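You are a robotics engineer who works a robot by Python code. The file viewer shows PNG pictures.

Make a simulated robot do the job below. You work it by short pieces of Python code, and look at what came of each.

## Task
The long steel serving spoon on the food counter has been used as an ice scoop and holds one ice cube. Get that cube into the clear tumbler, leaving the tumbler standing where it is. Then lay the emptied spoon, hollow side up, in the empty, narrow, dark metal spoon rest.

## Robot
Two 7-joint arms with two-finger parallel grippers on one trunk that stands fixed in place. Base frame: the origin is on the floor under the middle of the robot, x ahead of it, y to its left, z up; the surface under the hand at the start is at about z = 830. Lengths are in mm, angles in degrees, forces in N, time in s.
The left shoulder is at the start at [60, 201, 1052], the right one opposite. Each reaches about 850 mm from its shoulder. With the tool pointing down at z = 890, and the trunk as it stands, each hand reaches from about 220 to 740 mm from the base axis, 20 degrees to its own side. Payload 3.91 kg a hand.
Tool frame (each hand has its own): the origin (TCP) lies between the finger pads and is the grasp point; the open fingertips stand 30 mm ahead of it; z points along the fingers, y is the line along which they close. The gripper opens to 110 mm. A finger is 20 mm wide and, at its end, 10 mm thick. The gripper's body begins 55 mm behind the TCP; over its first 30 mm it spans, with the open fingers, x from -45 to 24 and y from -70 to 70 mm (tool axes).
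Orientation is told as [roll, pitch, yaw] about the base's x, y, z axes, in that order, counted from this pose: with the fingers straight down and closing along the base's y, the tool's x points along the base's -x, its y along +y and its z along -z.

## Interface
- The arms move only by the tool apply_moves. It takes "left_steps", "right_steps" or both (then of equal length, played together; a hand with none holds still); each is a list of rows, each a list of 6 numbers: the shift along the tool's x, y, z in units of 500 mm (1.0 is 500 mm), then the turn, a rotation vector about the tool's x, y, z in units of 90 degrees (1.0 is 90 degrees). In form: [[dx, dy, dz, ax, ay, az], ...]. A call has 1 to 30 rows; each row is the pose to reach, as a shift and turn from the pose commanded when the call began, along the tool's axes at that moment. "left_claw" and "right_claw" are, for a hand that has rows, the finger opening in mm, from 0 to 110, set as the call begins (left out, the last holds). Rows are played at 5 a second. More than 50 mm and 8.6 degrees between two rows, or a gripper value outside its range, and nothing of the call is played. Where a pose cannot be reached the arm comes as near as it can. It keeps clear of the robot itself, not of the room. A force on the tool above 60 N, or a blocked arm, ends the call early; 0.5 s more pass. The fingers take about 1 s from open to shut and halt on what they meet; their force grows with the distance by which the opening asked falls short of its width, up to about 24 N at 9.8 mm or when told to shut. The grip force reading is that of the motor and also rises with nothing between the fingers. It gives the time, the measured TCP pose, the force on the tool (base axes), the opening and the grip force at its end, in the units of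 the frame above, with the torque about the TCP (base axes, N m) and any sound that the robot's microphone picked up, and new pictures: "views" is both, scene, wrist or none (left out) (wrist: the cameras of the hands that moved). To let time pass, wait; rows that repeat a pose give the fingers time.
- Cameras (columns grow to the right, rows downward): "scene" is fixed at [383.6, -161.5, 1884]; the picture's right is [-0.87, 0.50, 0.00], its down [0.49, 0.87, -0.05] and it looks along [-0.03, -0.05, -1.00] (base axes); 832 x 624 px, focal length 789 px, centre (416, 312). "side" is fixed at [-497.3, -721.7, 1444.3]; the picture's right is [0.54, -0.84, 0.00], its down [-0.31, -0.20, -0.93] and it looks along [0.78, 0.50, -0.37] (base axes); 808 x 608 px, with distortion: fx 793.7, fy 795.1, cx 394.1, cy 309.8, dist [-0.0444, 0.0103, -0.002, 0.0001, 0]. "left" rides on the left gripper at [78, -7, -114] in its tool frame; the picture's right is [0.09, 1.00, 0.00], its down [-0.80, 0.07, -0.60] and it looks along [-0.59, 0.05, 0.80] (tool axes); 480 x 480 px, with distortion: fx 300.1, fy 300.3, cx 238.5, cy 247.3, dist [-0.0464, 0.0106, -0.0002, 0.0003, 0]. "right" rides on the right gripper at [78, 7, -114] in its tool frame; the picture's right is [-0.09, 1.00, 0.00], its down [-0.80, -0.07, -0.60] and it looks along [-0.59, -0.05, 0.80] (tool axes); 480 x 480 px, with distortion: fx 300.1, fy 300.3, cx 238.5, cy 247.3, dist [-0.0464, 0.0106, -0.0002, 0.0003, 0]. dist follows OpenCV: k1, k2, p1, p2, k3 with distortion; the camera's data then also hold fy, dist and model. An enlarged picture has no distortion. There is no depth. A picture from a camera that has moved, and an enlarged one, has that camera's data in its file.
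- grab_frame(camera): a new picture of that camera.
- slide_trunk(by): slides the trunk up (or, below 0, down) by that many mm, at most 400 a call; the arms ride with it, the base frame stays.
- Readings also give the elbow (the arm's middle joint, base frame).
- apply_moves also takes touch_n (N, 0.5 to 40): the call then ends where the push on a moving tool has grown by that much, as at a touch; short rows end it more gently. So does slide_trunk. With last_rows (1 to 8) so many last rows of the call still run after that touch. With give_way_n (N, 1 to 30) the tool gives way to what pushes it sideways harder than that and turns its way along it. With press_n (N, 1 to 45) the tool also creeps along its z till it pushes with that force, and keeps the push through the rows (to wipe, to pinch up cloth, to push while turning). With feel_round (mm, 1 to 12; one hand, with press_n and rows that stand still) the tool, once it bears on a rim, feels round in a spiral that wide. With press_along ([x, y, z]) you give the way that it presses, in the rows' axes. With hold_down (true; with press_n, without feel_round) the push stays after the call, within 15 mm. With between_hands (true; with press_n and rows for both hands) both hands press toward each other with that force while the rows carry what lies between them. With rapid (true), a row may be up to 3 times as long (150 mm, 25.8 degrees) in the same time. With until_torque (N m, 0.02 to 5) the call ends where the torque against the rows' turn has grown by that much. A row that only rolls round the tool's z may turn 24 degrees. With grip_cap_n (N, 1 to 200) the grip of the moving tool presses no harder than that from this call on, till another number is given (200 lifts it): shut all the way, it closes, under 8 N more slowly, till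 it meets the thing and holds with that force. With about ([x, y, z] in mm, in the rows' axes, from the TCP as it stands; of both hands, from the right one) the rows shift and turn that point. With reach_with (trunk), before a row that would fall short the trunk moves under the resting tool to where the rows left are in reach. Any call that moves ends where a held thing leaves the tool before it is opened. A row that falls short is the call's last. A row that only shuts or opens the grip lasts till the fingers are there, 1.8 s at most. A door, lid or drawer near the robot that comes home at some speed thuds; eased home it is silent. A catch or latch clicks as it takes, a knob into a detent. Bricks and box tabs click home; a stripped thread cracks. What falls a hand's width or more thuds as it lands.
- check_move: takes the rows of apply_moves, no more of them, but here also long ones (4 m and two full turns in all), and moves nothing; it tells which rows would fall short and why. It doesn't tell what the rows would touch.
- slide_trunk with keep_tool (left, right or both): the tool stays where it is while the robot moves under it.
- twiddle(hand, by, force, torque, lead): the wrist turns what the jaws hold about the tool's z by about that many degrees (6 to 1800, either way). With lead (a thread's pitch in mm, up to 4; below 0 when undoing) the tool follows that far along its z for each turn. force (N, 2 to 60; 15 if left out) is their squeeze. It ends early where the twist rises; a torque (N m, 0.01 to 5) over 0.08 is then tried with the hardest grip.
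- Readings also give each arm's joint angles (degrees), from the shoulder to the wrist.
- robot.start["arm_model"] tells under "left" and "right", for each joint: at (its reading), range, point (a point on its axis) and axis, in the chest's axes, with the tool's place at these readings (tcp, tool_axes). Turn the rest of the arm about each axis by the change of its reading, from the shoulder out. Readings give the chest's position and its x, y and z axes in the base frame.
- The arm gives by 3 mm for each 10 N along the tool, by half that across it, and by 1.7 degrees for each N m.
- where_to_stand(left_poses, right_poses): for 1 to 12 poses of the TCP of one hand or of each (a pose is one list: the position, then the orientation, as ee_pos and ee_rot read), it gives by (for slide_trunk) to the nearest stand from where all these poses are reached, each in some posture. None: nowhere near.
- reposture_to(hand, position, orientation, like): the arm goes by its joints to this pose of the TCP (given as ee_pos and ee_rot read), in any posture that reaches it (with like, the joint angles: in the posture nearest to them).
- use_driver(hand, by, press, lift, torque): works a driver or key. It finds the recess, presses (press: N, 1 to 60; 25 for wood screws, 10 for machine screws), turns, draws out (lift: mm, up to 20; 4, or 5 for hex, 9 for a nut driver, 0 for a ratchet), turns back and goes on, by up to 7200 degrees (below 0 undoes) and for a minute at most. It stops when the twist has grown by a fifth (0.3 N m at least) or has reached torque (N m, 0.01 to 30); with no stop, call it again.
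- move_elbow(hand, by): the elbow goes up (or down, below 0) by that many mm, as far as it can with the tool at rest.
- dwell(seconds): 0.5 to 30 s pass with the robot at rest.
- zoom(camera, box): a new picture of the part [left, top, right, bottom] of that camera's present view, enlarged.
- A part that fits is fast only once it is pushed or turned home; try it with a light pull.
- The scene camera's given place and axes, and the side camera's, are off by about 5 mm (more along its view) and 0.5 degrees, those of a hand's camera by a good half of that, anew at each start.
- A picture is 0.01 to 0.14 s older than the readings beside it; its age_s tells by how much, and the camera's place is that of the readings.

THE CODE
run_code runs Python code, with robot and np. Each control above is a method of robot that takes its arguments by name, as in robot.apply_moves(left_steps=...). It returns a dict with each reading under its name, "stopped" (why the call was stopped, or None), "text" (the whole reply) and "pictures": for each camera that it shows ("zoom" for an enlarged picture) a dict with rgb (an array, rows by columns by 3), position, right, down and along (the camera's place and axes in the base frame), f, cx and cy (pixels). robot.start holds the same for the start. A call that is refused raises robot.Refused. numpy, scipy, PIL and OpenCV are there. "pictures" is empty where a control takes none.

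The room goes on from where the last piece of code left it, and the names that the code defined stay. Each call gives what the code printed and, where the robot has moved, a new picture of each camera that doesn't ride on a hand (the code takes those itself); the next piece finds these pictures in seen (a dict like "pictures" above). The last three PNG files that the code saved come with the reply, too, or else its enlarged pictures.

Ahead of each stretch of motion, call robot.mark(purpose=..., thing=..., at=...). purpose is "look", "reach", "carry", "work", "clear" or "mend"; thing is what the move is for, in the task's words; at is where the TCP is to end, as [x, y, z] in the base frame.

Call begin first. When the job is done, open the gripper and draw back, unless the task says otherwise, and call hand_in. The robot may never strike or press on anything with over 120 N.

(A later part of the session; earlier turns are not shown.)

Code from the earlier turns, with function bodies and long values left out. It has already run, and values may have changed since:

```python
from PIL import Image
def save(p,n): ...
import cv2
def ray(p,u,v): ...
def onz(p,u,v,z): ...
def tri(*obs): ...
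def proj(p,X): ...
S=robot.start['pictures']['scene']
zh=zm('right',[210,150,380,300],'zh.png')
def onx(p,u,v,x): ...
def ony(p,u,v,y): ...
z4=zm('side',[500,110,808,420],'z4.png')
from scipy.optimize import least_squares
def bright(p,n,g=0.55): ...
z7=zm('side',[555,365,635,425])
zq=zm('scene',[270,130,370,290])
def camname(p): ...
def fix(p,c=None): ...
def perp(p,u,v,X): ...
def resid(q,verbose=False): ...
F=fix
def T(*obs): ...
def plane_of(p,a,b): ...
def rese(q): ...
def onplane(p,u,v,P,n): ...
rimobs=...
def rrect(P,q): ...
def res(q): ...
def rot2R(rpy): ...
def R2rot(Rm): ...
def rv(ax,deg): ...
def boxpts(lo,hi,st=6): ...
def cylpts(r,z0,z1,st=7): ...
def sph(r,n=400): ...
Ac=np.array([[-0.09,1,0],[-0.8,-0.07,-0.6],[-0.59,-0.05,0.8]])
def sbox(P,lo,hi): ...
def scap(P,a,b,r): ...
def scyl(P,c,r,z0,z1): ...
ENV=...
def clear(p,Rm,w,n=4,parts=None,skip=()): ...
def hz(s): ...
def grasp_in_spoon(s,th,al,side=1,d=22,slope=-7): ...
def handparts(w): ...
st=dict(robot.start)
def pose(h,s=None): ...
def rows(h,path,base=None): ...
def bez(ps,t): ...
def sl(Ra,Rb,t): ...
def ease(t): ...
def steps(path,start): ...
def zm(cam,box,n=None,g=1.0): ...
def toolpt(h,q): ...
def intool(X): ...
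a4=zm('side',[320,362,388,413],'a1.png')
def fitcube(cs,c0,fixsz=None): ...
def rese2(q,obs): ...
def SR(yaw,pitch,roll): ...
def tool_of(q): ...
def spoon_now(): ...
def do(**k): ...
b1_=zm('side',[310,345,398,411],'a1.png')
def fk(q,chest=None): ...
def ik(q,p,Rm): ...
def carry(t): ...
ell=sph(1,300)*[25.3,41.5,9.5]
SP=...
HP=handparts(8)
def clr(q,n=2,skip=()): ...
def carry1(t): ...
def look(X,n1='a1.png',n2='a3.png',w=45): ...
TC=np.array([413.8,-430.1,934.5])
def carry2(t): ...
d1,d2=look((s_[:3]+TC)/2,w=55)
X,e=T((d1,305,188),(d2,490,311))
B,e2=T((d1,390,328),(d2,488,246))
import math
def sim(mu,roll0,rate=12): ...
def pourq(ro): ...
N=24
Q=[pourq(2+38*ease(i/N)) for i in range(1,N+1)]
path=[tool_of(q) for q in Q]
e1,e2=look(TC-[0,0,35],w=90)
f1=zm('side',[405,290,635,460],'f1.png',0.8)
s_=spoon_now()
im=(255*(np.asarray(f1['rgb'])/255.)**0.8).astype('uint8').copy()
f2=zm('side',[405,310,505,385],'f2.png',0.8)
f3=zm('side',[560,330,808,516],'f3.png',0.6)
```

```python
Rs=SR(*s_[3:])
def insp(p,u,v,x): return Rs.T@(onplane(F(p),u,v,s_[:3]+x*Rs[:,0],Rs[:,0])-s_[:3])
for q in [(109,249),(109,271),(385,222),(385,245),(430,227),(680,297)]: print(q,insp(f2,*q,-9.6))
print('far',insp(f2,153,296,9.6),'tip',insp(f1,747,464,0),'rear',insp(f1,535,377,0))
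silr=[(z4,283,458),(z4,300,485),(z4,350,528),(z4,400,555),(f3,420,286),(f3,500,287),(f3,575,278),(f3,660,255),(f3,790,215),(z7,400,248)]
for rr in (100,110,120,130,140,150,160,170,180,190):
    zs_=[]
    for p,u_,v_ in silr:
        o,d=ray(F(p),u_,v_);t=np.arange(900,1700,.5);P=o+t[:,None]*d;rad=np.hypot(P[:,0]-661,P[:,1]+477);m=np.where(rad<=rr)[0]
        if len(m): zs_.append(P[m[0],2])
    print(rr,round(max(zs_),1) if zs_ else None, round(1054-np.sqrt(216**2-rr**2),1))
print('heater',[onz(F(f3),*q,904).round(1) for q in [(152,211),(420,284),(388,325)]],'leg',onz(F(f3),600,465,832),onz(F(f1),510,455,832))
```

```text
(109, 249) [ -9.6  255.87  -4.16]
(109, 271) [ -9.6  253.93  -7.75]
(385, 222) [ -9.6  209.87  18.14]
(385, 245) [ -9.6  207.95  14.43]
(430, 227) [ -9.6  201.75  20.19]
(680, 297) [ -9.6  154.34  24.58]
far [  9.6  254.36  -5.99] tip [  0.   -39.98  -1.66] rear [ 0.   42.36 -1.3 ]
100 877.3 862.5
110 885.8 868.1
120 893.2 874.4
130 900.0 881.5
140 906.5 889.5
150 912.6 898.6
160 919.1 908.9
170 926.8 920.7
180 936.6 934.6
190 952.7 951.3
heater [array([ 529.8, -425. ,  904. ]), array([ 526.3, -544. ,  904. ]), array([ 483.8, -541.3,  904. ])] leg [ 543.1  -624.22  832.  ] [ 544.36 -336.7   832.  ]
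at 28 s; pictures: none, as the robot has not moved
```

```python
e=least_squares(lambda q:[rrect(onz(F(p),u,v,q[5]),q[:5]) for p,u,v in rimobs],[680,-140,42,20,0,848],loss='soft_l1');print('rest',e.x)
print('mw foot',[onz(F(b1_),*q,830).round() for q in [(560,285),(640,305),(700,315)]], onz(F(a4),725,190,830).round())
print('leg scene',[onz(F(zq),*q,832).round() for q in [(197,585),(165,550),(190,620)]],onz(F(S),256,283,832).round(), 'right cam',[onz(F(zh),*q,832).round() for q in [(70,80),(92,72),(114,88)]])
ENV['leg']=lambda P:scap(P,[538,-338,830],[545,-353,935],16)
def dish(P):
    rr=np.hypot(P[:,0]-661.5,P[:,1]+477);return np.maximum(np.hypot(rr,P[:,2]-1054)-216,np.maximum((900+0.63*(rr-130)-P[:,2])/1.18,865-P[:,2]))
ENV['dish']=dish;ENV['heater']=lambda P:sbox(P,[465,-545,835],[560,-420,905])
RC=np.array([e.x[0]+125*np.tan(np.radians(e.x[4])),e.x[1]-125]);RY=rv([0,0,1],e.x[4])[:2,:2];print(RC)
def rest(P):
    q=np.abs((P[:,:2]-RC)@RY)-[42.3-18,125-18];d=np.linalg.norm(np.maximum(q,0),axis=1)+np.minimum(q.max(1),0)-18
    Q=np.c_[d,P[:,2],0*d];return np.minimum(scap(Q,[-14.5,831,0],[-1,844.4,0],1),scap(Q,[-60,831,0],[-14.5,831,0],1))
ENV['rest']=rest
hs=np.r_[np.arange(35,255,4.),255];hzz=np.interp(hs,[35,126,207,255],[9.5,25.5,18,-6])
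SP['handle']=np.array([[x,y,z+dz] for y,z in zip(hs,hzz) for x,dz in((-9.6,2),(9.6,2),(-9.6,-2),(9.6,-2),(0,4.2),(0,-4))]+[[0,259,-6]])
def hclr(q,n=3): return clear(*tool_of(q),8,n,HP)
def sclr(q,n=3): return clear(np.array(q[:3]),SR(*q[3:]),0,n,SP)
for z_,pit in ((842.5,-0.3),(859,-3.9)):
  for psi in (4,8,12,16):
    for ro in (0,-8):
        q=np.array([690,-345,z_,psi,pit,ro]);print(z_,psi,ro,hclr(q),sclr(q))
```

```text
rest [ 679.77 -140.03   42.19   17.9     1.31  845.61]
mw foot [array([521., -15., 830.]), array([522., -32., 830.]), array([524., -44., 830.])] [524. -34. 830.]
leg scene [array([ 519., -342.,  832.]), array([ 523., -358.,  832.]), array([ 527., -333.,  832.])] [ 530. -344.  832.] right cam [array([ 526., -354.,  832.]), array([ 522., -341.,  832.]), array([ 532., -330.,  832.])]
[ 682.63 -265.03]
842.5 4 0 [(0.1, 'cam', 'mw'), (16.3, 'body', 'hinge'), (18.8, 'finger', 'rest')] [(-1.0, 'bowl', 'rest'), (0.6, 'handle', 'mw'), (1.2, 'handle', 'counter')]
842.5 4 -8 [(1.6, 'cam', 'mw'), (17.7, 'finger', 'rest'), (19.7, 'finger', 'counter')] [(-1.0, 'bowl', 'rest'), (0.6, 'handle', 'mw'), (1.3, 'handle', 'counter')]
842.5 8 0 [(7.2, 'cam', 'mw'), (13.1, 'wrist', 'dish'), (17.6, 'body', 'hinge')] [(-1.0, 'bowl', 'rest'), (1.2, 'handle', 'counter'), (2.1, 'handle', 'mw')]
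842.5 8 -8 [(10.2, 'cam', 'mw'), (17.2, 'finger', 'rest'), (19.7, 'finger', 'counter')] [(-0.8, 'bowl', 'rest'), (1.3, 'handle', 'counter'), (1.4, 'handle', 'mw')]
842.5 12 0 [(7.1, 'wrist', 'dish'), (11.6, 'finger', 'rest'), (15.4, 'cam', 'mw')] [(-0.9, 'bowl', 'rest'), (1.2, 'handle', 'counter'), (2.4, 'handle', 'mw')]
842.5 12 -8 [(10.0, 'finger', 'rest'), (17.5, 'wrist', 'dish'), (19.7, 'finger', 'counter')] [(-0.8, 'bowl', 'rest'), (1.3, 'handle', 'counter'), (2.5, 'bowl', 'counter')]
842.5 16 0 [(0.8, 'wrist', 'dish'), (5.6, 'finger', 'rest'), (13.8, 'link', 'dish')] [(-0.6, 'bowl', 'rest'), (1.2, 'handle', 'counter'), (3.0, 'bowl', 'counter')]
842.5 16 -8 [(4.3, 'finger', 'rest'), (10.5, 'wrist', 'dish'), (17.7, 'motor', 'dish')] [(-1.0, 'bowl', 'rest'), (1.3, 'handle', 'counter'), (2.5, 'bowl', 'counter')]
859 4 0 [(-9.1, 'cam', 'mw'), (16.7, 'body', 'hinge'), (25.9, 'finger', 'rest')] [(0.7, 'handle', 'mw'), (1.7, 'handle', 'counter'), (12.6, 'bowl', 'dish')]
859 4 -8 [(-6.9, 'cam', 'mw'), (24.8, 'finger', 'rest'), (26.8, 'finger', 'counter')] [(0.2, 'handle', 'mw'), (1.8, 'handle', 'counter'), (12.9, 'bowl', 'dish')]
859 8 0 [(-2.0, 'cam', 'mw'), (17.0, 'body', 'hinge'), (23.9, 'finger', 'rest')] [(0.8, 'handle', 'mw'), (1.7, 'handle', 'counter'), (12.5, 'handle', 'rest')]
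859 8 -8 [(1.7, 'cam', 'mw'), (22.2, 'finger', 'rest'), (26.8, 'finger', 'counter')] [(0.9, 'handle', 'mw'), (1.8, 'handle', 'counter'), (12.3, 'handle', 'rest')]
859 12 0 [(6.3, 'cam', 'mw'), (16.7, 'finger', 'rest'), (19.2, 'wrist', 'dish')] [(1.7, 'handle', 'counter'), (1.8, 'handle', 'mw'), (12.4, 'handle', 'rest')]
859 12 -8 [(11.5, 'cam', 'mw'), (15.0, 'finger', 'rest'), (25.0, 'motor', 'dish')] [(1.7, 'handle', 'mw'), (1.8, 'handle', 'counter'), (12.5, 'handle', 'rest')]
859 16 0 [(12.6, 'finger', 'rest'), (12.9, 'wrist', 'dish'), (15.8, 'cam', 'mw')] [(1.7, 'handle', 'counter'), (3.7, 'handle', 'mw'), (13.7, 'bowl', 'dish')]
859 16 -8 [(11.4, 'finger', 'rest'), (20.3, 'wrist', 'dish'), (20.6, 'motor', 'dish')] [(1.8, 'handle', 'counter'), (3.6, 'handle', 'mw'), (13.3, 'bowl', 'rest')]
at 28 s; pictures: none, as the robot has not moved
```

```python
from scipy.interpolate import CubicSpline
ENV['leg']=lambda P:scap(P,[535,-341,830],[543,-353,935],16)
ENV['foot']=lambda P:sbox(P,[518,-60,830],[560,10,848])
def spl(W):
    W=np.array(W,float);d=np.r_[0,np.cumsum(np.linalg.norm(np.diff(W,axis=0)*[1,1,1,2.5,2.5,2.5],axis=1))];return CubicSpline(d/d[-1],W,bc_type='natural'),d[-1]
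def armclr(q):
    _,_,P,_=fk(q);L=np.linspace(P[3],P[5],20);U=np.linspace(P[1],P[3],20)
    return min([(round(float((fn(L)-np.linspace(55,42,20)).min()),1),'fore',k) for k,fn in ENV.items()]+[(round(float(fn(U).min()-60),1),'upper',k) for k,fn in ENV.items()])
W=[spoon_now(),[400,-360,968,4,3,18],[470,-272,915,22,-1,0],[545,-268,882,31,-2.5,-4],[598,-315,873,33,-3,-5],[630,-346,870,29,-3.3,-6]]
cs_,Ltot=spl(W);print(Ltot)
q=st['right_joint angles']
for i in range(1,41):
    s2=cs_(i/40);q,el,sv=ik(q,*tool_of(s2))
    if i%2==0: print(s2.round(),q.round(),el.round(),round(sv,3),hclr(s2,1),sclr(s2,1),armclr(q))
rest_w=[[672,-349,861,23,-3.9,-7],[688,-347,859,16,-3.9,-6],[688,-343,843,10,-.3,-4]]
for s2 in np.array(rest_w,float):
    q,el,sv=ik(q,*tool_of(s2));print(s2.round(),q.round(),el.round(),round(sv,3),hclr(s2,2),sclr(s2,2),armclr(q))
print(robot.check_move(right_steps=rows('right',[tool_of(cs_(i/25)) for i in range(1,26)]+[tool_of(np.array(w,float)) for w in rest_w]))['text'])
```

```text
452.49355873836925
[ 379. -430.  965.   -3.    5.   35.] [-114.  -21. -109.  106.  -36.   70.  107.] [ 108. -411. 1314.] 0.109 [(44.8, 'body', 'dish')] [(12.6, 'bowl', 'tumbler')] (100.0, 'fore', 'dish')
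[ 384. -411.  968.   -1.    5.   31.] [-111.  -17. -106.  111.  -36.   63.  108.] [  96. -396. 1326.] 0.086 [(64.8, 'body', 'dish')] [(16.7, 'bowl', 'tumbler')] (124.8, 'fore', 'dish')
[ 389. -393.  970.    0.    4.   26.] [-109.  -13. -103.  115.  -35.   57.  109.] [  85. -380. 1338.] 0.064 [(83.8, 'rail', 'dish')] [(19.7, 'bowl', 'tumbler')] (147.9, 'fore', 'dish')
[ 395. -375.  970.    2.    4.   21.] [-107.   -9.  -99.  120.  -34.   50.  110.] [  76. -364. 1349.] 0.043 [(102.6, 'rail', 'dish')] [(21.4, 'bowl', 'tumbler')] (167.4, 'fore', 'lidh')
[ 401. -357.  967.    4.    3.   17.] [-105.   -6.  -97.  124.  -35.   43.  111.] [  70. -349. 1357.] 0.028 [(113.1, 'rail', 'mw')] [(23.3, 'bowl', 'tumbler')] (168.1, 'fore', 'mw')
[ 409. -340.  962.    7.    2.   14.] [-107.   -5.  -98.  127.  -38.   36.  114.] [  69. -343. 1360.] 0.023 [(103.1, 'rail', 'mw')] [(26.7, 'bowl', 'tumbler')] (169.7, 'fore', 'mw')
[ 417. -323.  955.   10.    2.   10.] [-114.   -7. -102.  131.  -47.   32.  121.] [  76. -348. 1357.] 0.03 [(96.4, 'rail', 'mw')] [(35.2, 'bowl', 'tumbler')] (172.9, 'fore', 'mw')
[ 427. -308.  947.   13.    1.    7.] [-123.   -9. -109.  134.  -59.   28.  131.] [  89. -357. 1351.] 0.039 [(89.9, 'finger', 'mw')] [(48.6, 'bowl', 'tumbler')] (175.8, 'fore', 'mw')
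[ 439. -294.  937.   16.    0.    4.] [-129.  -13. -114.  136.  -74.   27.  143.] [ 108. -369. 1342.] 0.047 [(80.9, 'finger', 'mw')] [(61.6, 'bowl', 'dish')] (177.2, 'fore', 'mw')
[ 453. -282.  926.   19.   -0.    2.] [-129.  -21. -112.  137.  -90.   30.  153.] [ 136. -396. 1319.] 0.061 [(71.0, 'finger', 'knob')] [(60.3, 'bowl', 'leg')] (173.2, 'fore', 'knob')
[ 470. -272.  915.   22.   -1.    0.] [-129.  -29. -112.  137. -101.   34.  157.] [ 162. -420. 1290.] 0.075 [(60.3, 'finger', 'knob')] [(50.7, 'bowl', 'leg')] (166.0, 'fore', 'knob')
[ 488. -265.  905.   25.   -1.   -2.] [-129.  -35. -113.  136. -108.   36.  157.] [ 182. -437. 1262.] 0.086 [(49.2, 'finger', 'mw')] [(41.9, 'bowl', 'leg')] (154.9, 'fore', 'lidh')
[ 509. -262.  895.   27.   -2.   -3.] [-129.  -39. -115.  134. -113.   36.  154.] [ 195. -446. 1242.] 0.093 [(36.7, 'finger', 'mw')] [(33.0, 'handle', 'knob')] (135.2, 'fore', 'lidh')
[ 529. -263.  887.   29.   -2.   -4.] [-129.  -42. -117.  131. -115.   34.  150.] [ 202. -452. 1229.] 0.096 [(26.6, 'finger', 'mw')] [(29.3, 'handle', 'knob')] (118.5, 'fore', 'lidh')
[ 549. -270.  881.   31.   -3.   -4.] [-128.  -43. -120.  128. -114.   30.  144.] [ 202. -456. 1224.] 0.092 [(28.0, 'finger', 'mw')] [(22.7, 'handle', 'mw')] (103.9, 'fore', 'lidh')
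[ 566. -282.  877.   33.   -3.   -4.] [-127.  -43. -122.  125. -110.   25.  137.] [ 199. -457. 1225.] 0.08 [(42.0, 'finger', 'mw')] [(18.9, 'handle', 'mw')] (90.1, 'fore', 'lidh')
[ 583. -299.  875.   33.   -3.   -5.] [-127.  -42. -125.  122. -105.   20.  129.] [ 197. -455. 1228.] 0.065 [(45.5, 'finger', 'counter')] [(15.9, 'handle', 'mw')] (75.4, 'fore', 'lidh')
[ 598. -315.  873.   33.   -3.   -5.] [-127.  -42. -128.  118.  -98.   18.  121.] [ 198. -455. 1228.] 0.056 [(43.5, 'finger', 'counter')] [(9.4, 'handle', 'mw')] (60.3, 'fore', 'lidh')
[ 614. -331.  871.   31.   -3.   -5.] [-128.  -43. -129.  114.  -96.   18.  118.] [ 203. -456. 1222.] 0.056 [(41.6, 'finger', 'counter')] [(2.6, 'handle', 'mw')] (46.1, 'fore', 'lidh')
[ 630. -346.  870.   29.   -3.   -6.] [-129.  -45. -130.  111.  -95.   18.  118.] [ 210. -457. 1214.] 0.059 [(27.4, 'motor', 'dish')] [(3.6, 'bowl', 'dish')] (33.3, 'fore', 'lidh')
[ 672. -349.  861.   23.   -4.   -7.] [-129.  -58. -121.  102. -107.   32.  124.] [ 242. -471. 1143.] 0.105 [(14.7, 'motor', 'dish'), (15.6, 'wrist', 'dish')] [(3.8, 'handle', 'counter'), (8.4, 'handle', 'mw')] (8.0, 'fore', 'lidh')
[ 688. -347.  859.   16.   -4.   -6.] [-129.  -70. -110.   96. -115.   48.  127.] [ 261. -472. 1075.] 0.151 [(11.8, 'finger', 'rest'), (17.7, 'wrist', 'dish')] [(1.7, 'handle', 'counter'), (4.5, 'handle', 'mw')] (-3.4, 'fore', 'lidh')
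[ 688. -343.  843.   10.   -0.   -4.] [-129.  -79. -102.   91. -119.   58.  128.] [ 270. -464. 1024.] 0.168 [(11.0, 'cam', 'mw'), (13.4, 'finger', 'rest')] [(0.7, 'bowl', 'rest'), (1.1, 'handle', 'mw')] (-3.2, 'fore', 'lidh')
right hand would fall short: row 28 (row 28: joint 1, 2 at its end (1 is at the shoulder); short by 15.0 mm and 6.0 degrees; another posture of the arm reaches the last pose; with reach_with the robot looks for a place from which the rows are in reach)
at 28 s; pictures: scene, side
```

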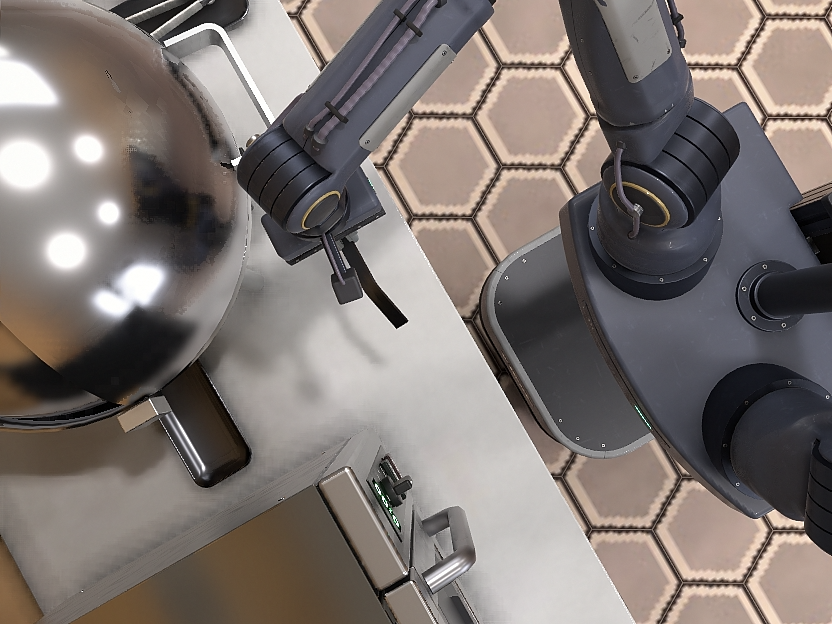

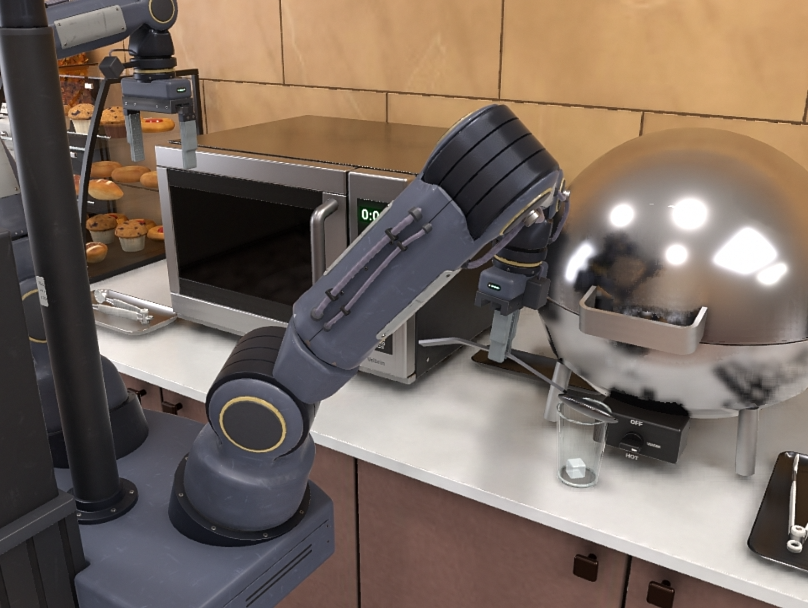

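```python
W=[spoon_now(),[383,-375,968,-4,4,14],[412,-295,945,4,1,0],[478,-255,903,21,-1,-3],[548,-262,875,33,-2,-4],[603,-312,865,35,-2.2,-5],[632,-343,863,31,-2.6,-6]]
cs_,Ltot=spl(W);print(Ltot)
q=st['right_joint angles']
for i in range(1,41):
    s2=cs_(i/40);q,el,sv=ik(q,*tool_of(s2))
    if i%2==0: print(s2.round(),q.round(),el.round(),round(sv,3),hclr(s2,1),sclr(s2,1),armclr(q))
for s2 in np.array(rest_w,float):
    q,el,sv=ik(q,*tool_of(s2));print(s2.round(),q.round(),el.round(),round(sv,3),hclr(s2,2),sclr(s2,2),armclr(q))
print(robot.check_move(right_steps=rows('right',[tool_of(cs_(i/25)) for i in range(1,26)]+[tool_of(np.array(w,float)) for w in rest_w]))['text'])
```

```text
494.41197150823047
[ 376. -431.  965.   -4.    5.   33.] [-111.  -18. -108.  108.  -35.   66.  108.] [  98. -404. 1321.] 0.097 [(47.1, 'body', 'dish')] [(12.8, 'bowl', 'tumbler')] (106.7, 'fore', 'dish')
[ 378. -413.  967.   -5.    5.   26.] [-104.  -12. -103.  114.  -33.   56.  108.] [  77. -376. 1342.] 0.06 [(67.6, 'rail', 'dish')] [(17.1, 'bowl', 'tumbler')] (137.4, 'fore', 'dish')
[ 380. -395.  969.   -4.    5.   20.] [-92.  -1. -93. 120. -24.  43. 103.] [  60. -324. 1368.] 0.009 [(88.6, 'rail', 'dish')] [(19.9, 'bowl', 'tumbler')] (156.9, 'fore', 'lidh')
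[ 383. -375.  968.   -4.    4.   14.] [-101.    9. -104.  126.  -12.   33.   95.] [  50. -267. 1384.] 0.034 [(109.9, 'rail', 'dish')] [(21.5, 'bowl', 'tumbler')] (176.9, 'fore', 'lidh')
[ 388. -354.  965.   -3.    3.    9.] [-102.   12. -103.  131.  -12.   24.   98.] [  45. -247. 1388.] 0.039 [(120.0, 'rail', 'mw')] [(24.0, 'bowl', 'tumbler')] (185.0, 'fore', 'mw')
[ 394. -332.  960.   -1.    2.    5.] [-99.  15. -96. 134. -12.  17. 101.] [  46. -228. 1390.] 0.045 [(104.9, 'finger', 'mw')] [(31.4, 'bowl', 'tumbler')] (185.6, 'fore', 'mw')
[ 402. -312.  953.    1.    2.    2.] [-93.  19. -87. 137. -11.   9. 102.] [  54. -209. 1391.] 0.053 [(89.7, 'finger', 'mw')] [(44.4, 'bowl', 'tumbler')] (186.6, 'fore', 'mw')
[ 413. -294.  944.    4.    1.   -0.] [-87.  21. -79. 139. -10.   3. 102.] [  67. -195. 1391.] 0.06 [(78.1, 'finger', 'mw')] [(51.7, 'handle', 'knob')] (182.8, 'fore', 'knob')
[ 426. -279.  934.    8.    0.   -2.] [-78.  22. -70. 140. -11.  -3. 101.] [  85. -190. 1390.] 0.066 [(66.0, 'finger', 'knob')] [(50.9, 'handle', 'knob')] (176.1, 'fore', 'knob')
[ 442. -268.  924.   12.   -0.   -2.] [-68.  23. -60. 140. -14.  -8. 100.] [ 108. -193. 1388.] 0.074 [(55.2, 'finger', 'knob')] [(48.0, 'handle', 'knob')] (169.1, 'fore', 'knob')
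[ 460. -260.  913.   17.   -1.   -3.] [-57.  23. -51. 139. -20. -11.  99.] [ 132. -200. 1384.] 0.089 [(46.6, 'finger', 'knob')] [(43.0, 'handle', 'knob')] (161.7, 'fore', 'knob')
[ 480. -255.  902.   21.   -1.   -3.] [-46.  25. -42. 138. -27. -14. 100.] [ 157. -210. 1377.] 0.102 [(40.0, 'finger', 'knob')] [(36.5, 'handle', 'knob')] (154.4, 'fore', 'knob')
[ 501. -252.  892.   26.   -1.   -3.] [-36.  26. -36. 136. -36. -16. 101.] [ 179. -222. 1369.] 0.096 [(35.1, 'finger', 'mw')] [(31.0, 'handle', 'knob')] (148.2, 'fore', 'knob')
[ 523. -254.  883.   29.   -2.   -4.] [-27.  27. -30. 133. -45. -18. 103.] [ 198. -236. 1360.] 0.083 [(26.4, 'finger', 'mw')] [(30.5, 'handle', 'knob')] (144.5, 'fore', 'knob')
[ 544. -260.  876.   33.   -2.   -4.] [-19.  29. -25. 129. -56. -18. 107.] [ 213. -254. 1350.] 0.071 [(22.7, 'finger', 'mw')] [(24.8, 'handle', 'mw')] (142.9, 'fore', 'mw')
[ 564. -272.  871.   35.   -2.   -4.] [-11.  29. -21. 125. -67. -18. 113.] [ 223. -272. 1341.] 0.061 [(34.6, 'finger', 'mw')] [(21.6, 'handle', 'mw')] (128.7, 'fore', 'dish')
[ 582. -289.  868.   36.   -2.   -5.] [ -5.  30. -18. 121. -78. -19. 120.] [ 230. -285. 1333.] 0.059 [(40.5, 'finger', 'counter')] [(18.2, 'handle', 'counter')] (102.7, 'fore', 'dish')
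[ 599. -308.  865.   35.   -2.   -5.] [ -3.  32. -19. 117. -86. -21. 126.] [ 238. -291. 1326.] 0.064 [(38.1, 'finger', 'counter')] [(14.1, 'handle', 'mw')] (79.0, 'fore', 'dish')
[ 616. -326.  864.   34.   -2.   -5.] [ -1.  34. -19. 114. -88. -22. 130.] [ 248. -292. 1319.] 0.068 [(36.2, 'finger', 'counter')] [(2.6, 'handle', 'mw')] (59.0, 'fore', 'dish')
[ 632. -343.  863.   31.   -3.   -6.] [ -0.  36. -20. 110. -88. -22. 132.] [ 257. -293. 1312.] 0.07 [(27.0, 'motor', 'dish')] [(9.6, 'bowl', 'rest')] (41.3, 'fore', 'dish')
[ 672. -349.  861.   23.   -4.   -7.] [ -3.  42. -18. 102. -75. -15. 129.] [ 286. -274. 1294.] 0.054 [(14.7, 'motor', 'dish'), (15.6, 'wrist', 'dish')] [(3.8, 'handle', 'counter'), (8.4, 'handle', 'mw')] (25.4, 'fore', 'dish')
[ 688. -347.  859.   16.   -4.   -6.] [ -6.  46. -18.  96. -69.  -8. 133.] [ 301. -255. 1284.] 0.044 [(11.8, 'finger', 'rest'), (17.7, 'wrist', 'dish')] [(1.7, 'handle', 'counter'), (4.5, 'handle', 'mw')] (27.5, 'fore', 'dish')
[ 688. -343.  843.   10.   -0.   -4.] [  1.  47.  -5.  91. -72.   3. 138.] [ 309. -282. 1267.] 0.038 [(11.0, 'cam', 'mw'), (13.4, 'finger', 'rest')] [(0.7, 'bowl', 'rest'), (1.1, 'handle', 'mw')] (27.6, 'fore', 'dish')
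every row is in reach
at 28 s; pictures: scene, side
```

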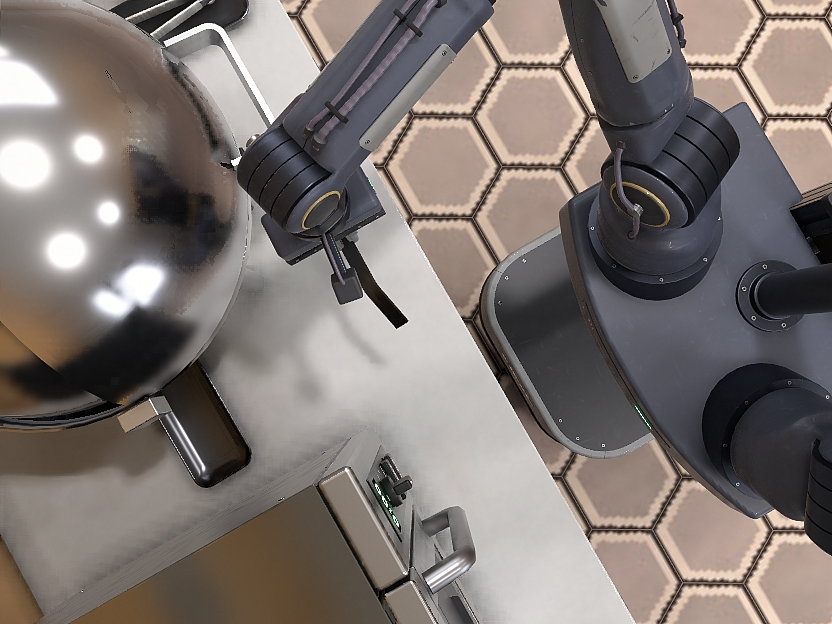

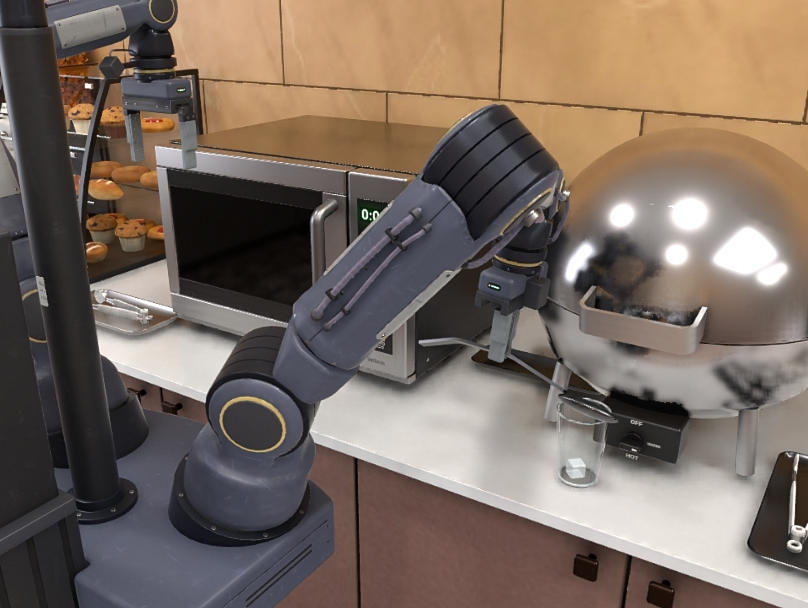

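```python
W=[spoon_now(),[382,-375,971,-4,4,13],[410,-295,947,3,1,0],[478,-258,905,21,-1,-3],[545,-266,878,33,-2,-4],[584,-292,869,37,-2.2,-5]]
cs_,Ltot=spl(W)
def trap(t,a=0.2):
    t=min(max(t,0),1);v=1/(1-a)
    return v*t*t/(2*a) if t<a else (1-v*(1-t)**2/(2*a) if t>1-a else v*(t-a/2))
N=28;Q=[cs_(trap(i/N)) for i in range(1,N+1)];path=[tool_of(q) for q in Q]
print(steps(path,pose('right')),[clr(q,1)[0] for q in Q[::3]])
t=robot.check_move(right_steps=rows('right',path+[tool_of(np.array(rest_w[0],float)),tool_of(np.array(rest_w[2],float))]))['text'];print(t);assert 'every row' in t
robot.mark(purpose='carry',thing='emptied spoon to the spoon rest',at=[float(v) for v in tool_of(np.array(rest_w[2],float))[0]])
r=do(right_steps=rows('right',path),views='wrist')
g0=r['pictures']['right'];g0['name']='right';bright(g0,'r.png',0.8)
s_=spoon_now();print(s_,Q[-1])
g1=zm('side',[340,260,620,470],'a1.png',0.8);g2=zm('scene',[130,250,450,510],'a3.png',0.8)
```

```text
(np.float64(18.4), np.float64(5.1)) [(8.4, 'bowl', 'tumbler'), (14.4, 'bowl', 'tumbler'), (23.2, 'bowl', 'tumbler'), (29.2, 'bowl', 'tumbler'), (49.8, 'handle', 'knob'), (46.9, 'handle', 'knob'), (36.1, 'handle', 'knob'), (27.5, 'finger', 'mw'), (21.8, 'handle', 'counter'), (19.3, 'handle', 'counter')]
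every row is in reach
time: 33.7
right_ee_pos: [483.6, -190.7, 903.3]
right_ee_rot: [41.7, -3.6, -51.0]
right_ft_force: [-0.5, 0.2, 0.5]
right_moment: [0.07, 0.08, -0.02]
right_width: 7.0
right_gripper_force: 17.7
right_joint angles: [0.3, 29.0, -13.1, 121.6, -81.7, -17.9, 120.1]
right_elbow: [224.9, -306.5, 1326.7]
right joints allow a turn about the tool's z of: [50.0, -300.0]
chest position: [2.2, 0.6, 1053.0]
[ 582.76 -293.09  868.96   36.93   -2.43   -4.9 ] [ 584.  -292.   869.    37.    -2.2   -5. ]
at 34 s; pictures: scene, side, r.png, a1.png, a3.png
```

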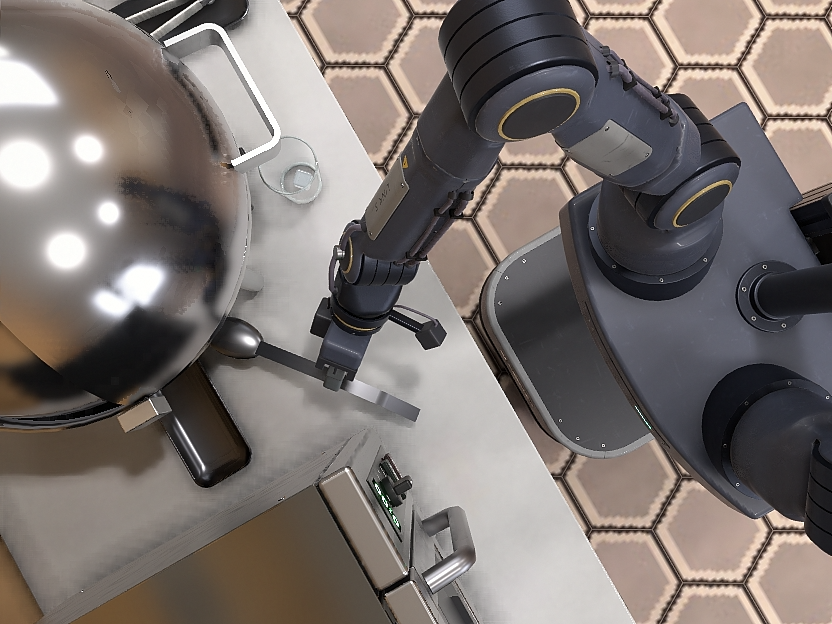

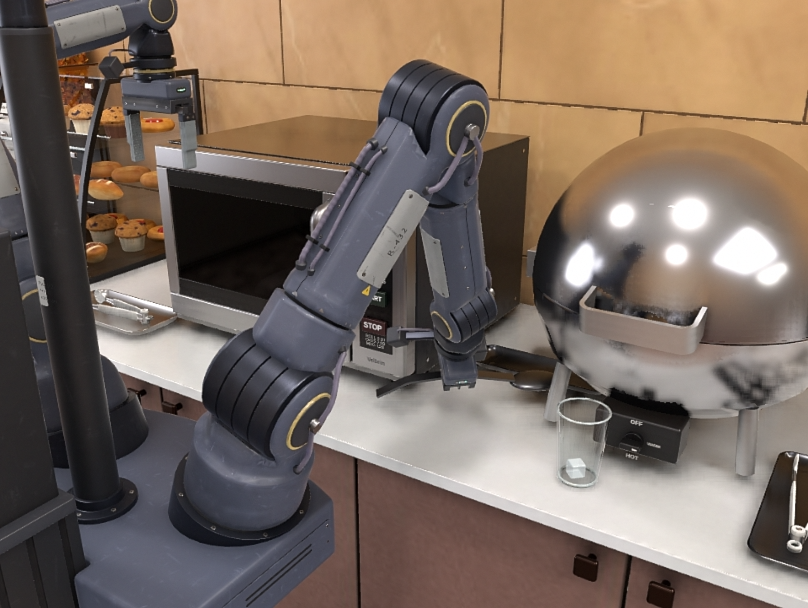

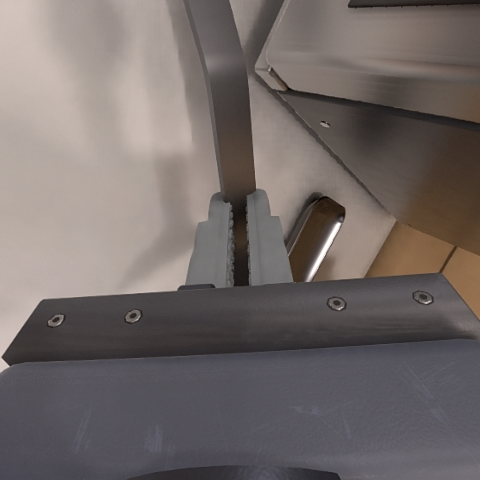

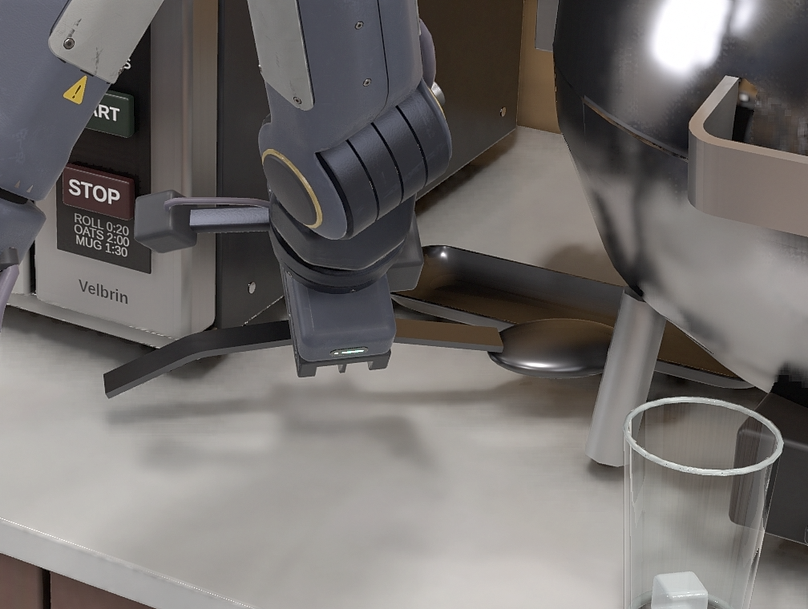

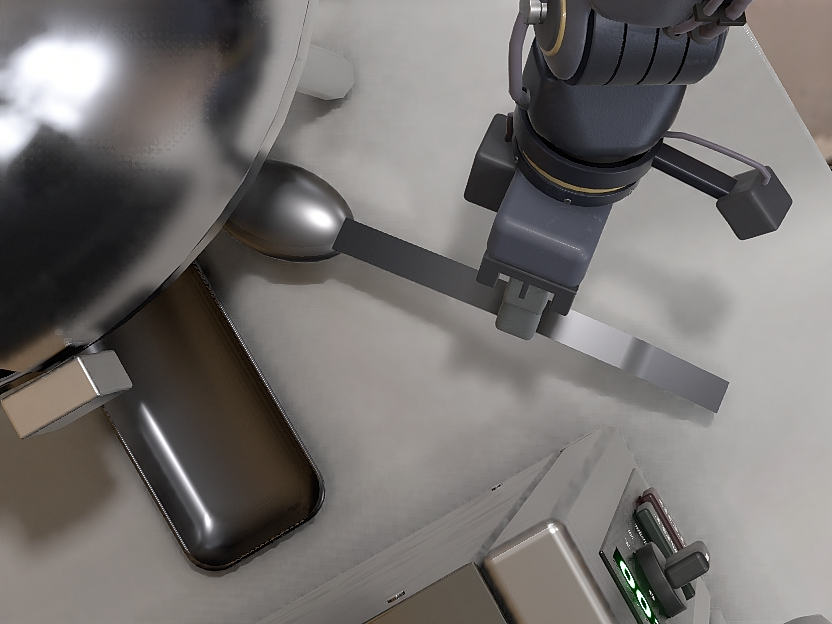

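```python
Rs=SR(*s_[3:]);p0,Ra=pose('right')
g3=zm('side',[360,365,420,410],'a1.png',0.7);g4=zm('scene',[385,305,465,440],'a3.png',0.7);g5=zm('right',[230,40,470,280],'r.png',0.7)
X,e=T((g1,107,391),(g2,729,382));print('end near top',X,e,Rs.T@(X-s_[:3]))
X,e=T((g1,103,374),(g2,716,414));print('end far top',X,e,Rs.T@(X-s_[:3]))
X,e=T((g1,502,346),(g2,346,217));print('neck near top',X,e,Rs.T@(X-s_[:3]))
print('cam model',[proj(F(g2),p0+Ra@(np.array(c)@Ac+[78,7,-114])).round() for c in [(a,b,c) for a in(-14,14) for b in(-14,14) for c in (0,-28)]])
print('mw corner in g5',proj(F(g5),[498.8,-106.4,848]),proj(F(g5),[555.6,-107.4,870.3]),proj(F(g5),[846,-106,847.5]))
print('leg',[onz(F(g2),*q,832).round() for q in [(354,75),(335,100),(340,55)]])
```

```text
end near top [422.9 -93.9 857.5] [0.2, 0.2] [ -8.14 255.53   0.08]
end far top [437.  -82.3 858.5] [0.3, 0.3] [ 10.13 256.29  -0.45]
neck near top [ 553.7 -269.   876.7] [0.5, 0.5] [-7.93 36.36 10.01]
cam model [array([761., 212.]), array([807., 197.]), array([728., 169.]), array([775., 154.]), array([742., 252.]), array([790., 238.]), array([709., 209.]), array([756., 194.])]
mw corner in g5 [47.37 70.31] [184.6  177.92] [307.18 345.37]
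leg [array([ 520., -340.,  832.]), array([ 535., -333.,  832.]), array([ 521., -354.,  832.])]
at 34 s; pictures: a1.png, a3.png, r.png
```

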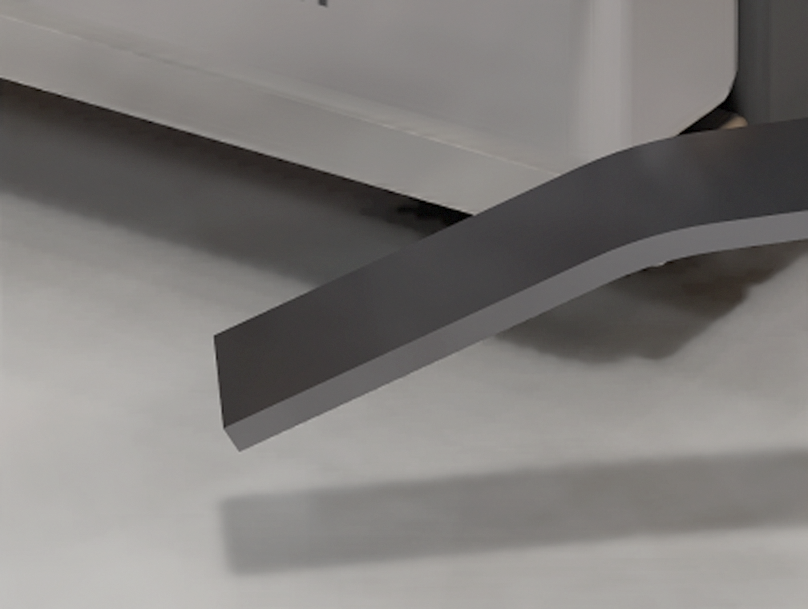

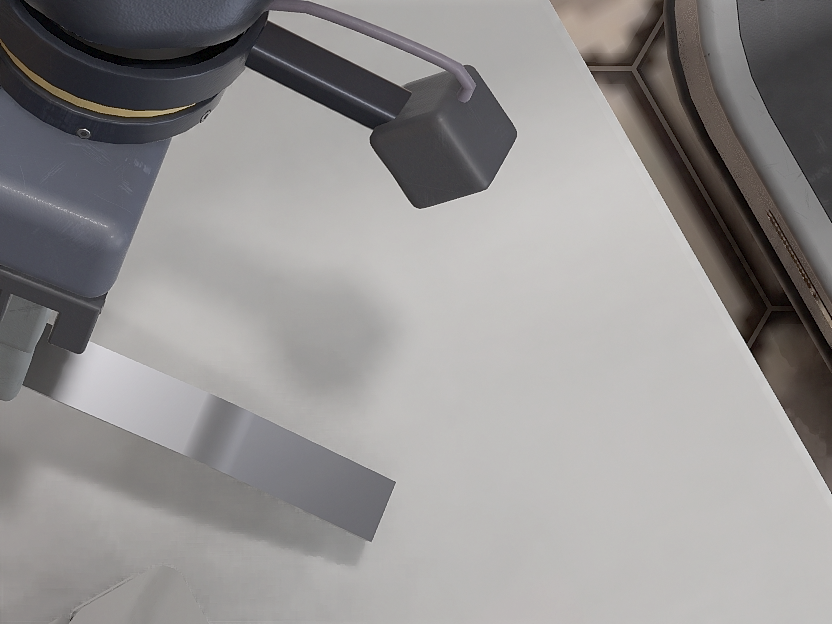

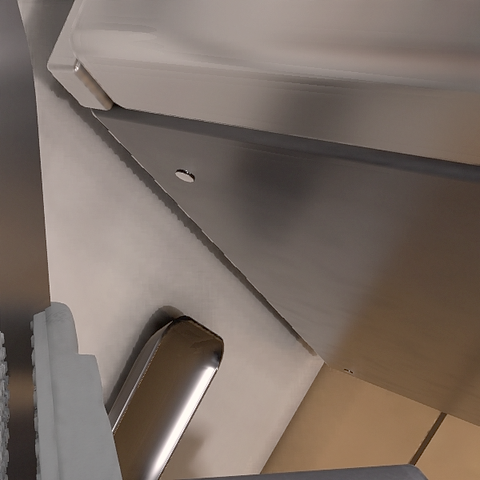

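```python
g6=zm('right',[200,160,280,240],'a2.png',0.7)
for a,b in (((224,429),(396,482)),((214,336),(373,542))):
    X,e=T((g3,*a),(g4,*b));print(X,e,Rs.T@(X-s_[:3]))
g7=zm('side',[490,355,570,415],'a1.png',0.7);g8=zm('scene',[205,300,305,375],'a3.png',0.7)
```

```text
[422.7 -93.3 855.5] [0.0, 0.0] [ -8.1  256.22  -1.91]
[436.3 -82.4 858.7] [0.1, 0.1] [  9.53 256.62  -0.19]
at 34 s; pictures: a2.png, a1.png, a3.png
```

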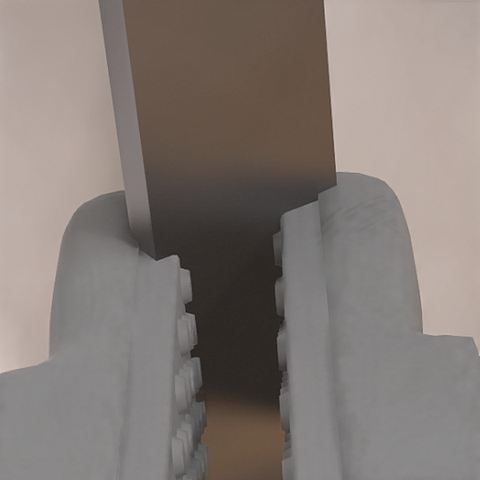

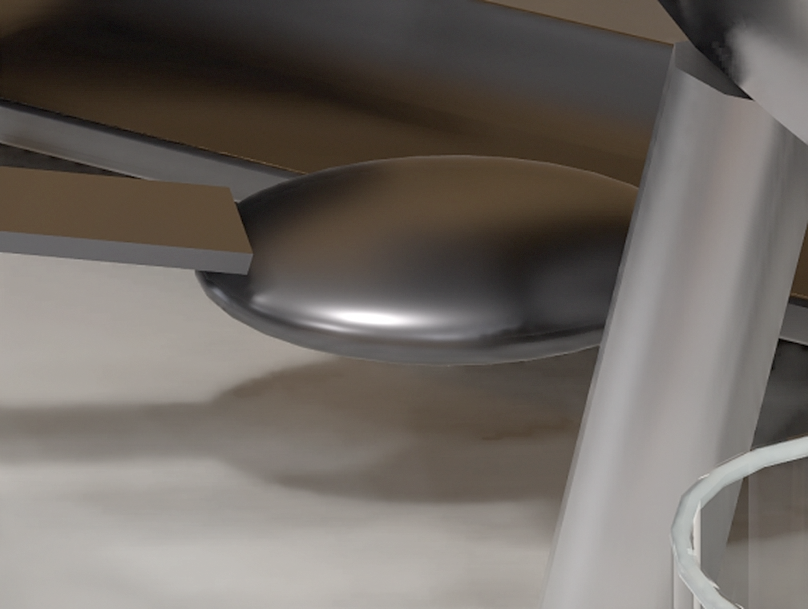

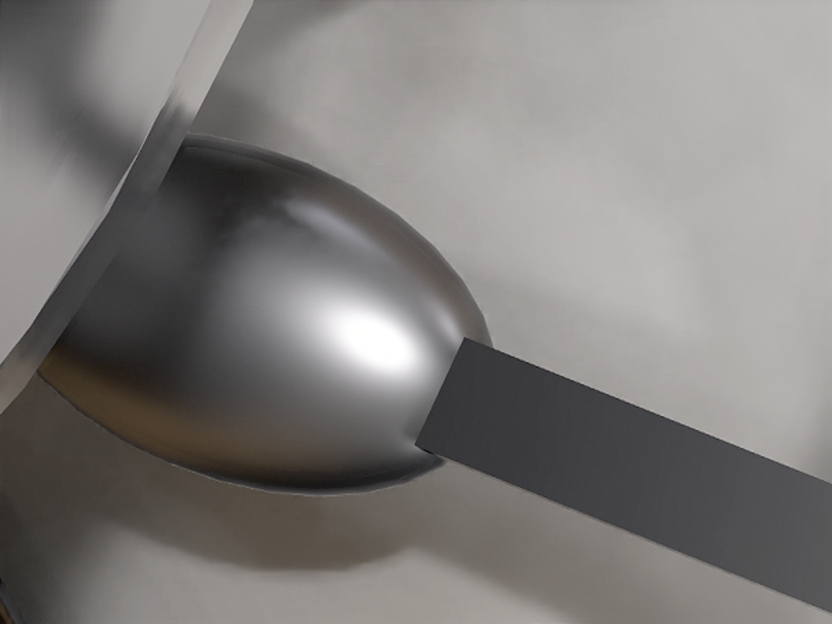

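```python
for a,b in (((252,254),(464,337)),((231,187),(415,444))):
    X,e=T((g7,*a),(g8,*b));print(X,e,Rs.T@(X-s_[:3]))
ob=[(g7,*q) for q in [(195,275),(300,177),(450,155),(635,187),(450,365),(300,345),(590,344),(220,309)]]+[(g8,*q) for q in [(190,135),(320,166),(430,243),(490,335),(310,495),(170,465),(40,375),(430,468)]]
e=least_squares(lambda q:rese2(np.r_[q[:3],25.2,41.5,q[3],s_[3],s_[4],q[4]],ob),np.r_[s_[:3],8,-5]);print(e.x,Rs.T@(e.x[:3]-s_[:3]),np.std(e.fun))
ob=[(e1,*q) for q in [(298,137),(340,130),(430,160),(520,203),(566,255),(520,258),(420,226),(340,182)]]
s_old=np.array([374.75,-448.11,962.11,-3.9,5.77,40.16]);Ro=SR(*s_old[3:])
e=least_squares(lambda q:rese2(np.r_[s_old[:3]+Ro@[0,q[0],q[1]],25.2,41.5,q[2],s_old[3],q[3],s_old[5]-3],ob),[0,0,8,6]);print(e.x,np.std(e.fun))
```

```text
[ 554.1 -269.3  876.2] [0.2, 0.2] [-7.83 35.9   9.48]
[ 568.  -258.8  879.3] [0.1, 0.1] [ 9.79 35.81 11.08]
[ 583.61 -290.89  868.73    0.14  -13.29] [ 1.98  1.26 -0.35] 0.3658940529720207
[ 1.   -1.25  8.85  6.6 ] 0.38045499864526316
at 34 s; pictures: none, as the robot has not moved
```

```python
for k in SP:
    P=SP[k]@rv([0,1,0],0).T;P=P.copy();P[:,2]+=(P[:,1]-140)*0.0122+P[:,0]*0.087+0.4;SP[k]=P
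qa=spoon_now()
W=[qa,[604,-324,865,36.5,-2.6,-4],[630,-350,863,32,-3.2,-4],[674,-354,861.5,24.5,-4.3,-5]]
cs_,Ltot=spl(W);q=st['right_joint angles']
for i in range(1,17):
    s2=cs_(i/16);q,el,sv=ik(q,*tool_of(s2));print(s2.round(),q.round(),el.round(),hclr(s2,1),sclr(s2,2),armclr(q))
for s2 in np.array([[682,-351,861,20,-4.7,-4],[686,-348,858,16,-4.2,-3],[687,-346,851,13,-2.7,-2],[687,-345,843.5,10,-1.1,0]]):
    q,el,sv=ik(q,*tool_of(s2));print(s2.round(),q.round(),el.round(),hclr(s2,3),sclr(s2,3))
```

```text
[ 587. -299.  868.   37.   -2.   -5.] [  1.  30. -13. 120. -86. -18. 123.] [ 227. -304. 1328.] [(40.1, 'finger', 'counter')] [(19.0, 'handle', 'counter'), (26.0, 'bowl', 'leg')] (91.2, 'fore', 'dish')
[ 591. -306.  867.   37.   -2.   -4.] [  2.  30. -14. 119. -89. -19. 126.] [ 229. -305. 1327.] [(39.2, 'finger', 'counter')] [(18.0, 'handle', 'counter'), (25.5, 'bowl', 'counter')] (83.8, 'fore', 'dish')
[ 596. -312.  866.   37.   -2.   -4.] [  2.  30. -14. 118. -92. -20. 129.] [ 231. -306. 1325.] [(38.3, 'finger', 'counter')] [(17.0, 'handle', 'counter'), (24.7, 'bowl', 'counter')] (76.6, 'fore', 'dish')
[ 600. -319.  866.   37.   -3.   -4.] [  2.  31. -15. 116. -95. -20. 131.] [ 234. -306. 1324.] [(37.5, 'finger', 'counter')] [(16.1, 'handle', 'counter'), (22.3, 'bowl', 'rest')] (69.7, 'fore', 'dish')
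[ 605. -325.  865.   36.   -3.   -4.] [  2.  31. -16. 115. -96. -21. 133.] [ 236. -306. 1322.] [(36.6, 'finger', 'counter')] [(15.1, 'handle', 'counter'), (19.4, 'bowl', 'rest')] (63.1, 'fore', 'dish')
[ 609. -331.  864.   36.   -3.   -4.] [  2.  32. -16. 114. -97. -21. 134.] [ 239. -305. 1320.] [(35.9, 'finger', 'counter')] [(14.2, 'handle', 'counter'), (16.7, 'bowl', 'rest')] (56.9, 'fore', 'dish')
[ 614. -337.  864.   35.   -3.   -4.] [  2.  33. -17. 113. -98. -21. 136.] [ 243. -305. 1318.] [(35.2, 'finger', 'counter')] [(13.3, 'handle', 'counter'), (14.4, 'bowl', 'rest')] (51.0, 'fore', 'dish')
[ 620. -342.  864.   34.   -3.   -4.] [  2.  33. -17. 112. -98. -20. 137.] [ 246. -304. 1316.] [(31.6, 'motor', 'dish')] [(12.2, 'bowl', 'rest'), (12.3, 'handle', 'counter')] (45.6, 'fore', 'dish')
[ 625. -347.  863.   33.   -3.   -4.] [  2.  34. -17. 110. -97. -20. 137.] [ 250. -303. 1314.] [(26.2, 'motor', 'dish')] [(10.4, 'bowl', 'rest'), (11.4, 'bowl', 'dish')] (40.5, 'fore', 'dish')
[ 631. -351.  863.   32.   -3.   -4.] [  2.  35. -17. 109. -97. -19. 138.] [ 254. -302. 1312.] [(21.5, 'motor', 'dish')] [(8.7, 'bowl', 'rest'), (9.1, 'bowl', 'dish')] (35.8, 'fore', 'dish')
[ 638. -353.  863.   31.   -3.   -4.] [  2.  36. -17. 108. -96. -18. 139.] [ 258. -300. 1309.] [(17.6, 'motor', 'dish')] [(7.2, 'bowl', 'rest'), (7.4, 'bowl', 'dish')] (31.5, 'fore', 'dish')
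[ 644. -354.  862.   29.   -4.   -4.] [  2.  37. -16. 106. -95. -17. 139.] [ 263. -298. 1306.] [(14.5, 'motor', 'dish')] [(6.3, 'bowl', 'rest'), (6.4, 'bowl', 'dish')] (27.8, 'fore', 'dish')
[ 652. -355.  862.   28.   -4.   -4.] [  1.  38. -16. 105. -94. -16. 140.] [ 267. -295. 1303.] [(12.0, 'motor', 'dish')] [(5.1, 'bowl', 'rest'), (6.1, 'bowl', 'dish')] (24.4, 'fore', 'dish')
[ 659. -355.  862.   27.   -4.   -5.] [  1.  39. -16. 103. -93. -15. 140.] [ 272. -293. 1300.] [(10.1, 'motor', 'dish')] [(4.8, 'bowl', 'rest'), (6.3, 'bowl', 'dish')] (21.5, 'fore', 'dish')
[ 666. -355.  862.   26.   -4.   -5.] [  0.  40. -15. 102. -91. -14. 141.] [ 278. -290. 1296.] [(8.9, 'motor', 'dish')] [(5.3, 'handle', 'counter'), (5.7, 'bowl', 'rest')] (19.0, 'fore', 'dish')
[ 674. -354.  862.   24.   -4.   -5.] [ -0.  41. -15. 100. -90. -13. 141.] [ 283. -287. 1293.] [(7.2, 'wrist', 'dish')] [(4.2, 'handle', 'counter'), (8.2, 'bowl', 'dish')] (16.9, 'fore', 'dish')
[ 682. -351.  861.   20.   -5.   -4.] [ -3.  44. -16.  97. -91.  -8. 149.] [ 293. -271. 1288.] [(11.9, 'wrist', 'dish'), (13.2, 'motor', 'dish'), (17.0, 'finger', 'rest')] [(2.0, 'handle', 'counter'), (8.6, 'handle', 'mw'), (10.2, 'bowl', 'dish')]
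[ 686. -348.  858.   16.   -4.   -3.] [ -9.  47. -22.  94. -99.  -8. 165.] [ 303. -241. 1286.] [(10.8, 'finger', 'rest'), (16.0, 'wrist', 'dish'), (18.2, 'motor', 'dish')] [(1.2, 'handle', 'counter'), (5.1, 'handle', 'mw'), (9.4, 'bowl', 'rest')]
[ 687. -346.  851.   13.   -3.   -2.] [-20.  52. -37.  91. -96. -16. 172.] [ 312. -186. 1279.] [(9.0, 'finger', 'rest'), (13.8, 'cam', 'mw'), (16.2, 'wrist', 'dish')] [(0.8, 'handle', 'counter'), (3.3, 'handle', 'mw'), (4.0, 'bowl', 'rest')]
[ 687. -345.  844.   10.   -1.    0.] [-30.  63. -56.  88. -91. -29. 172.] [ 321. -111. 1249.] [(9.0, 'cam', 'mw'), (12.3, 'finger', 'rest'), (14.2, 'wrist', 'dish')] [(-0.9, 'bowl', 'rest'), (0.4, 'handle', 'counter'), (2.5, 'bowl', 'counter')]
at 34 s; pictures: none, as the robot has not moved
```

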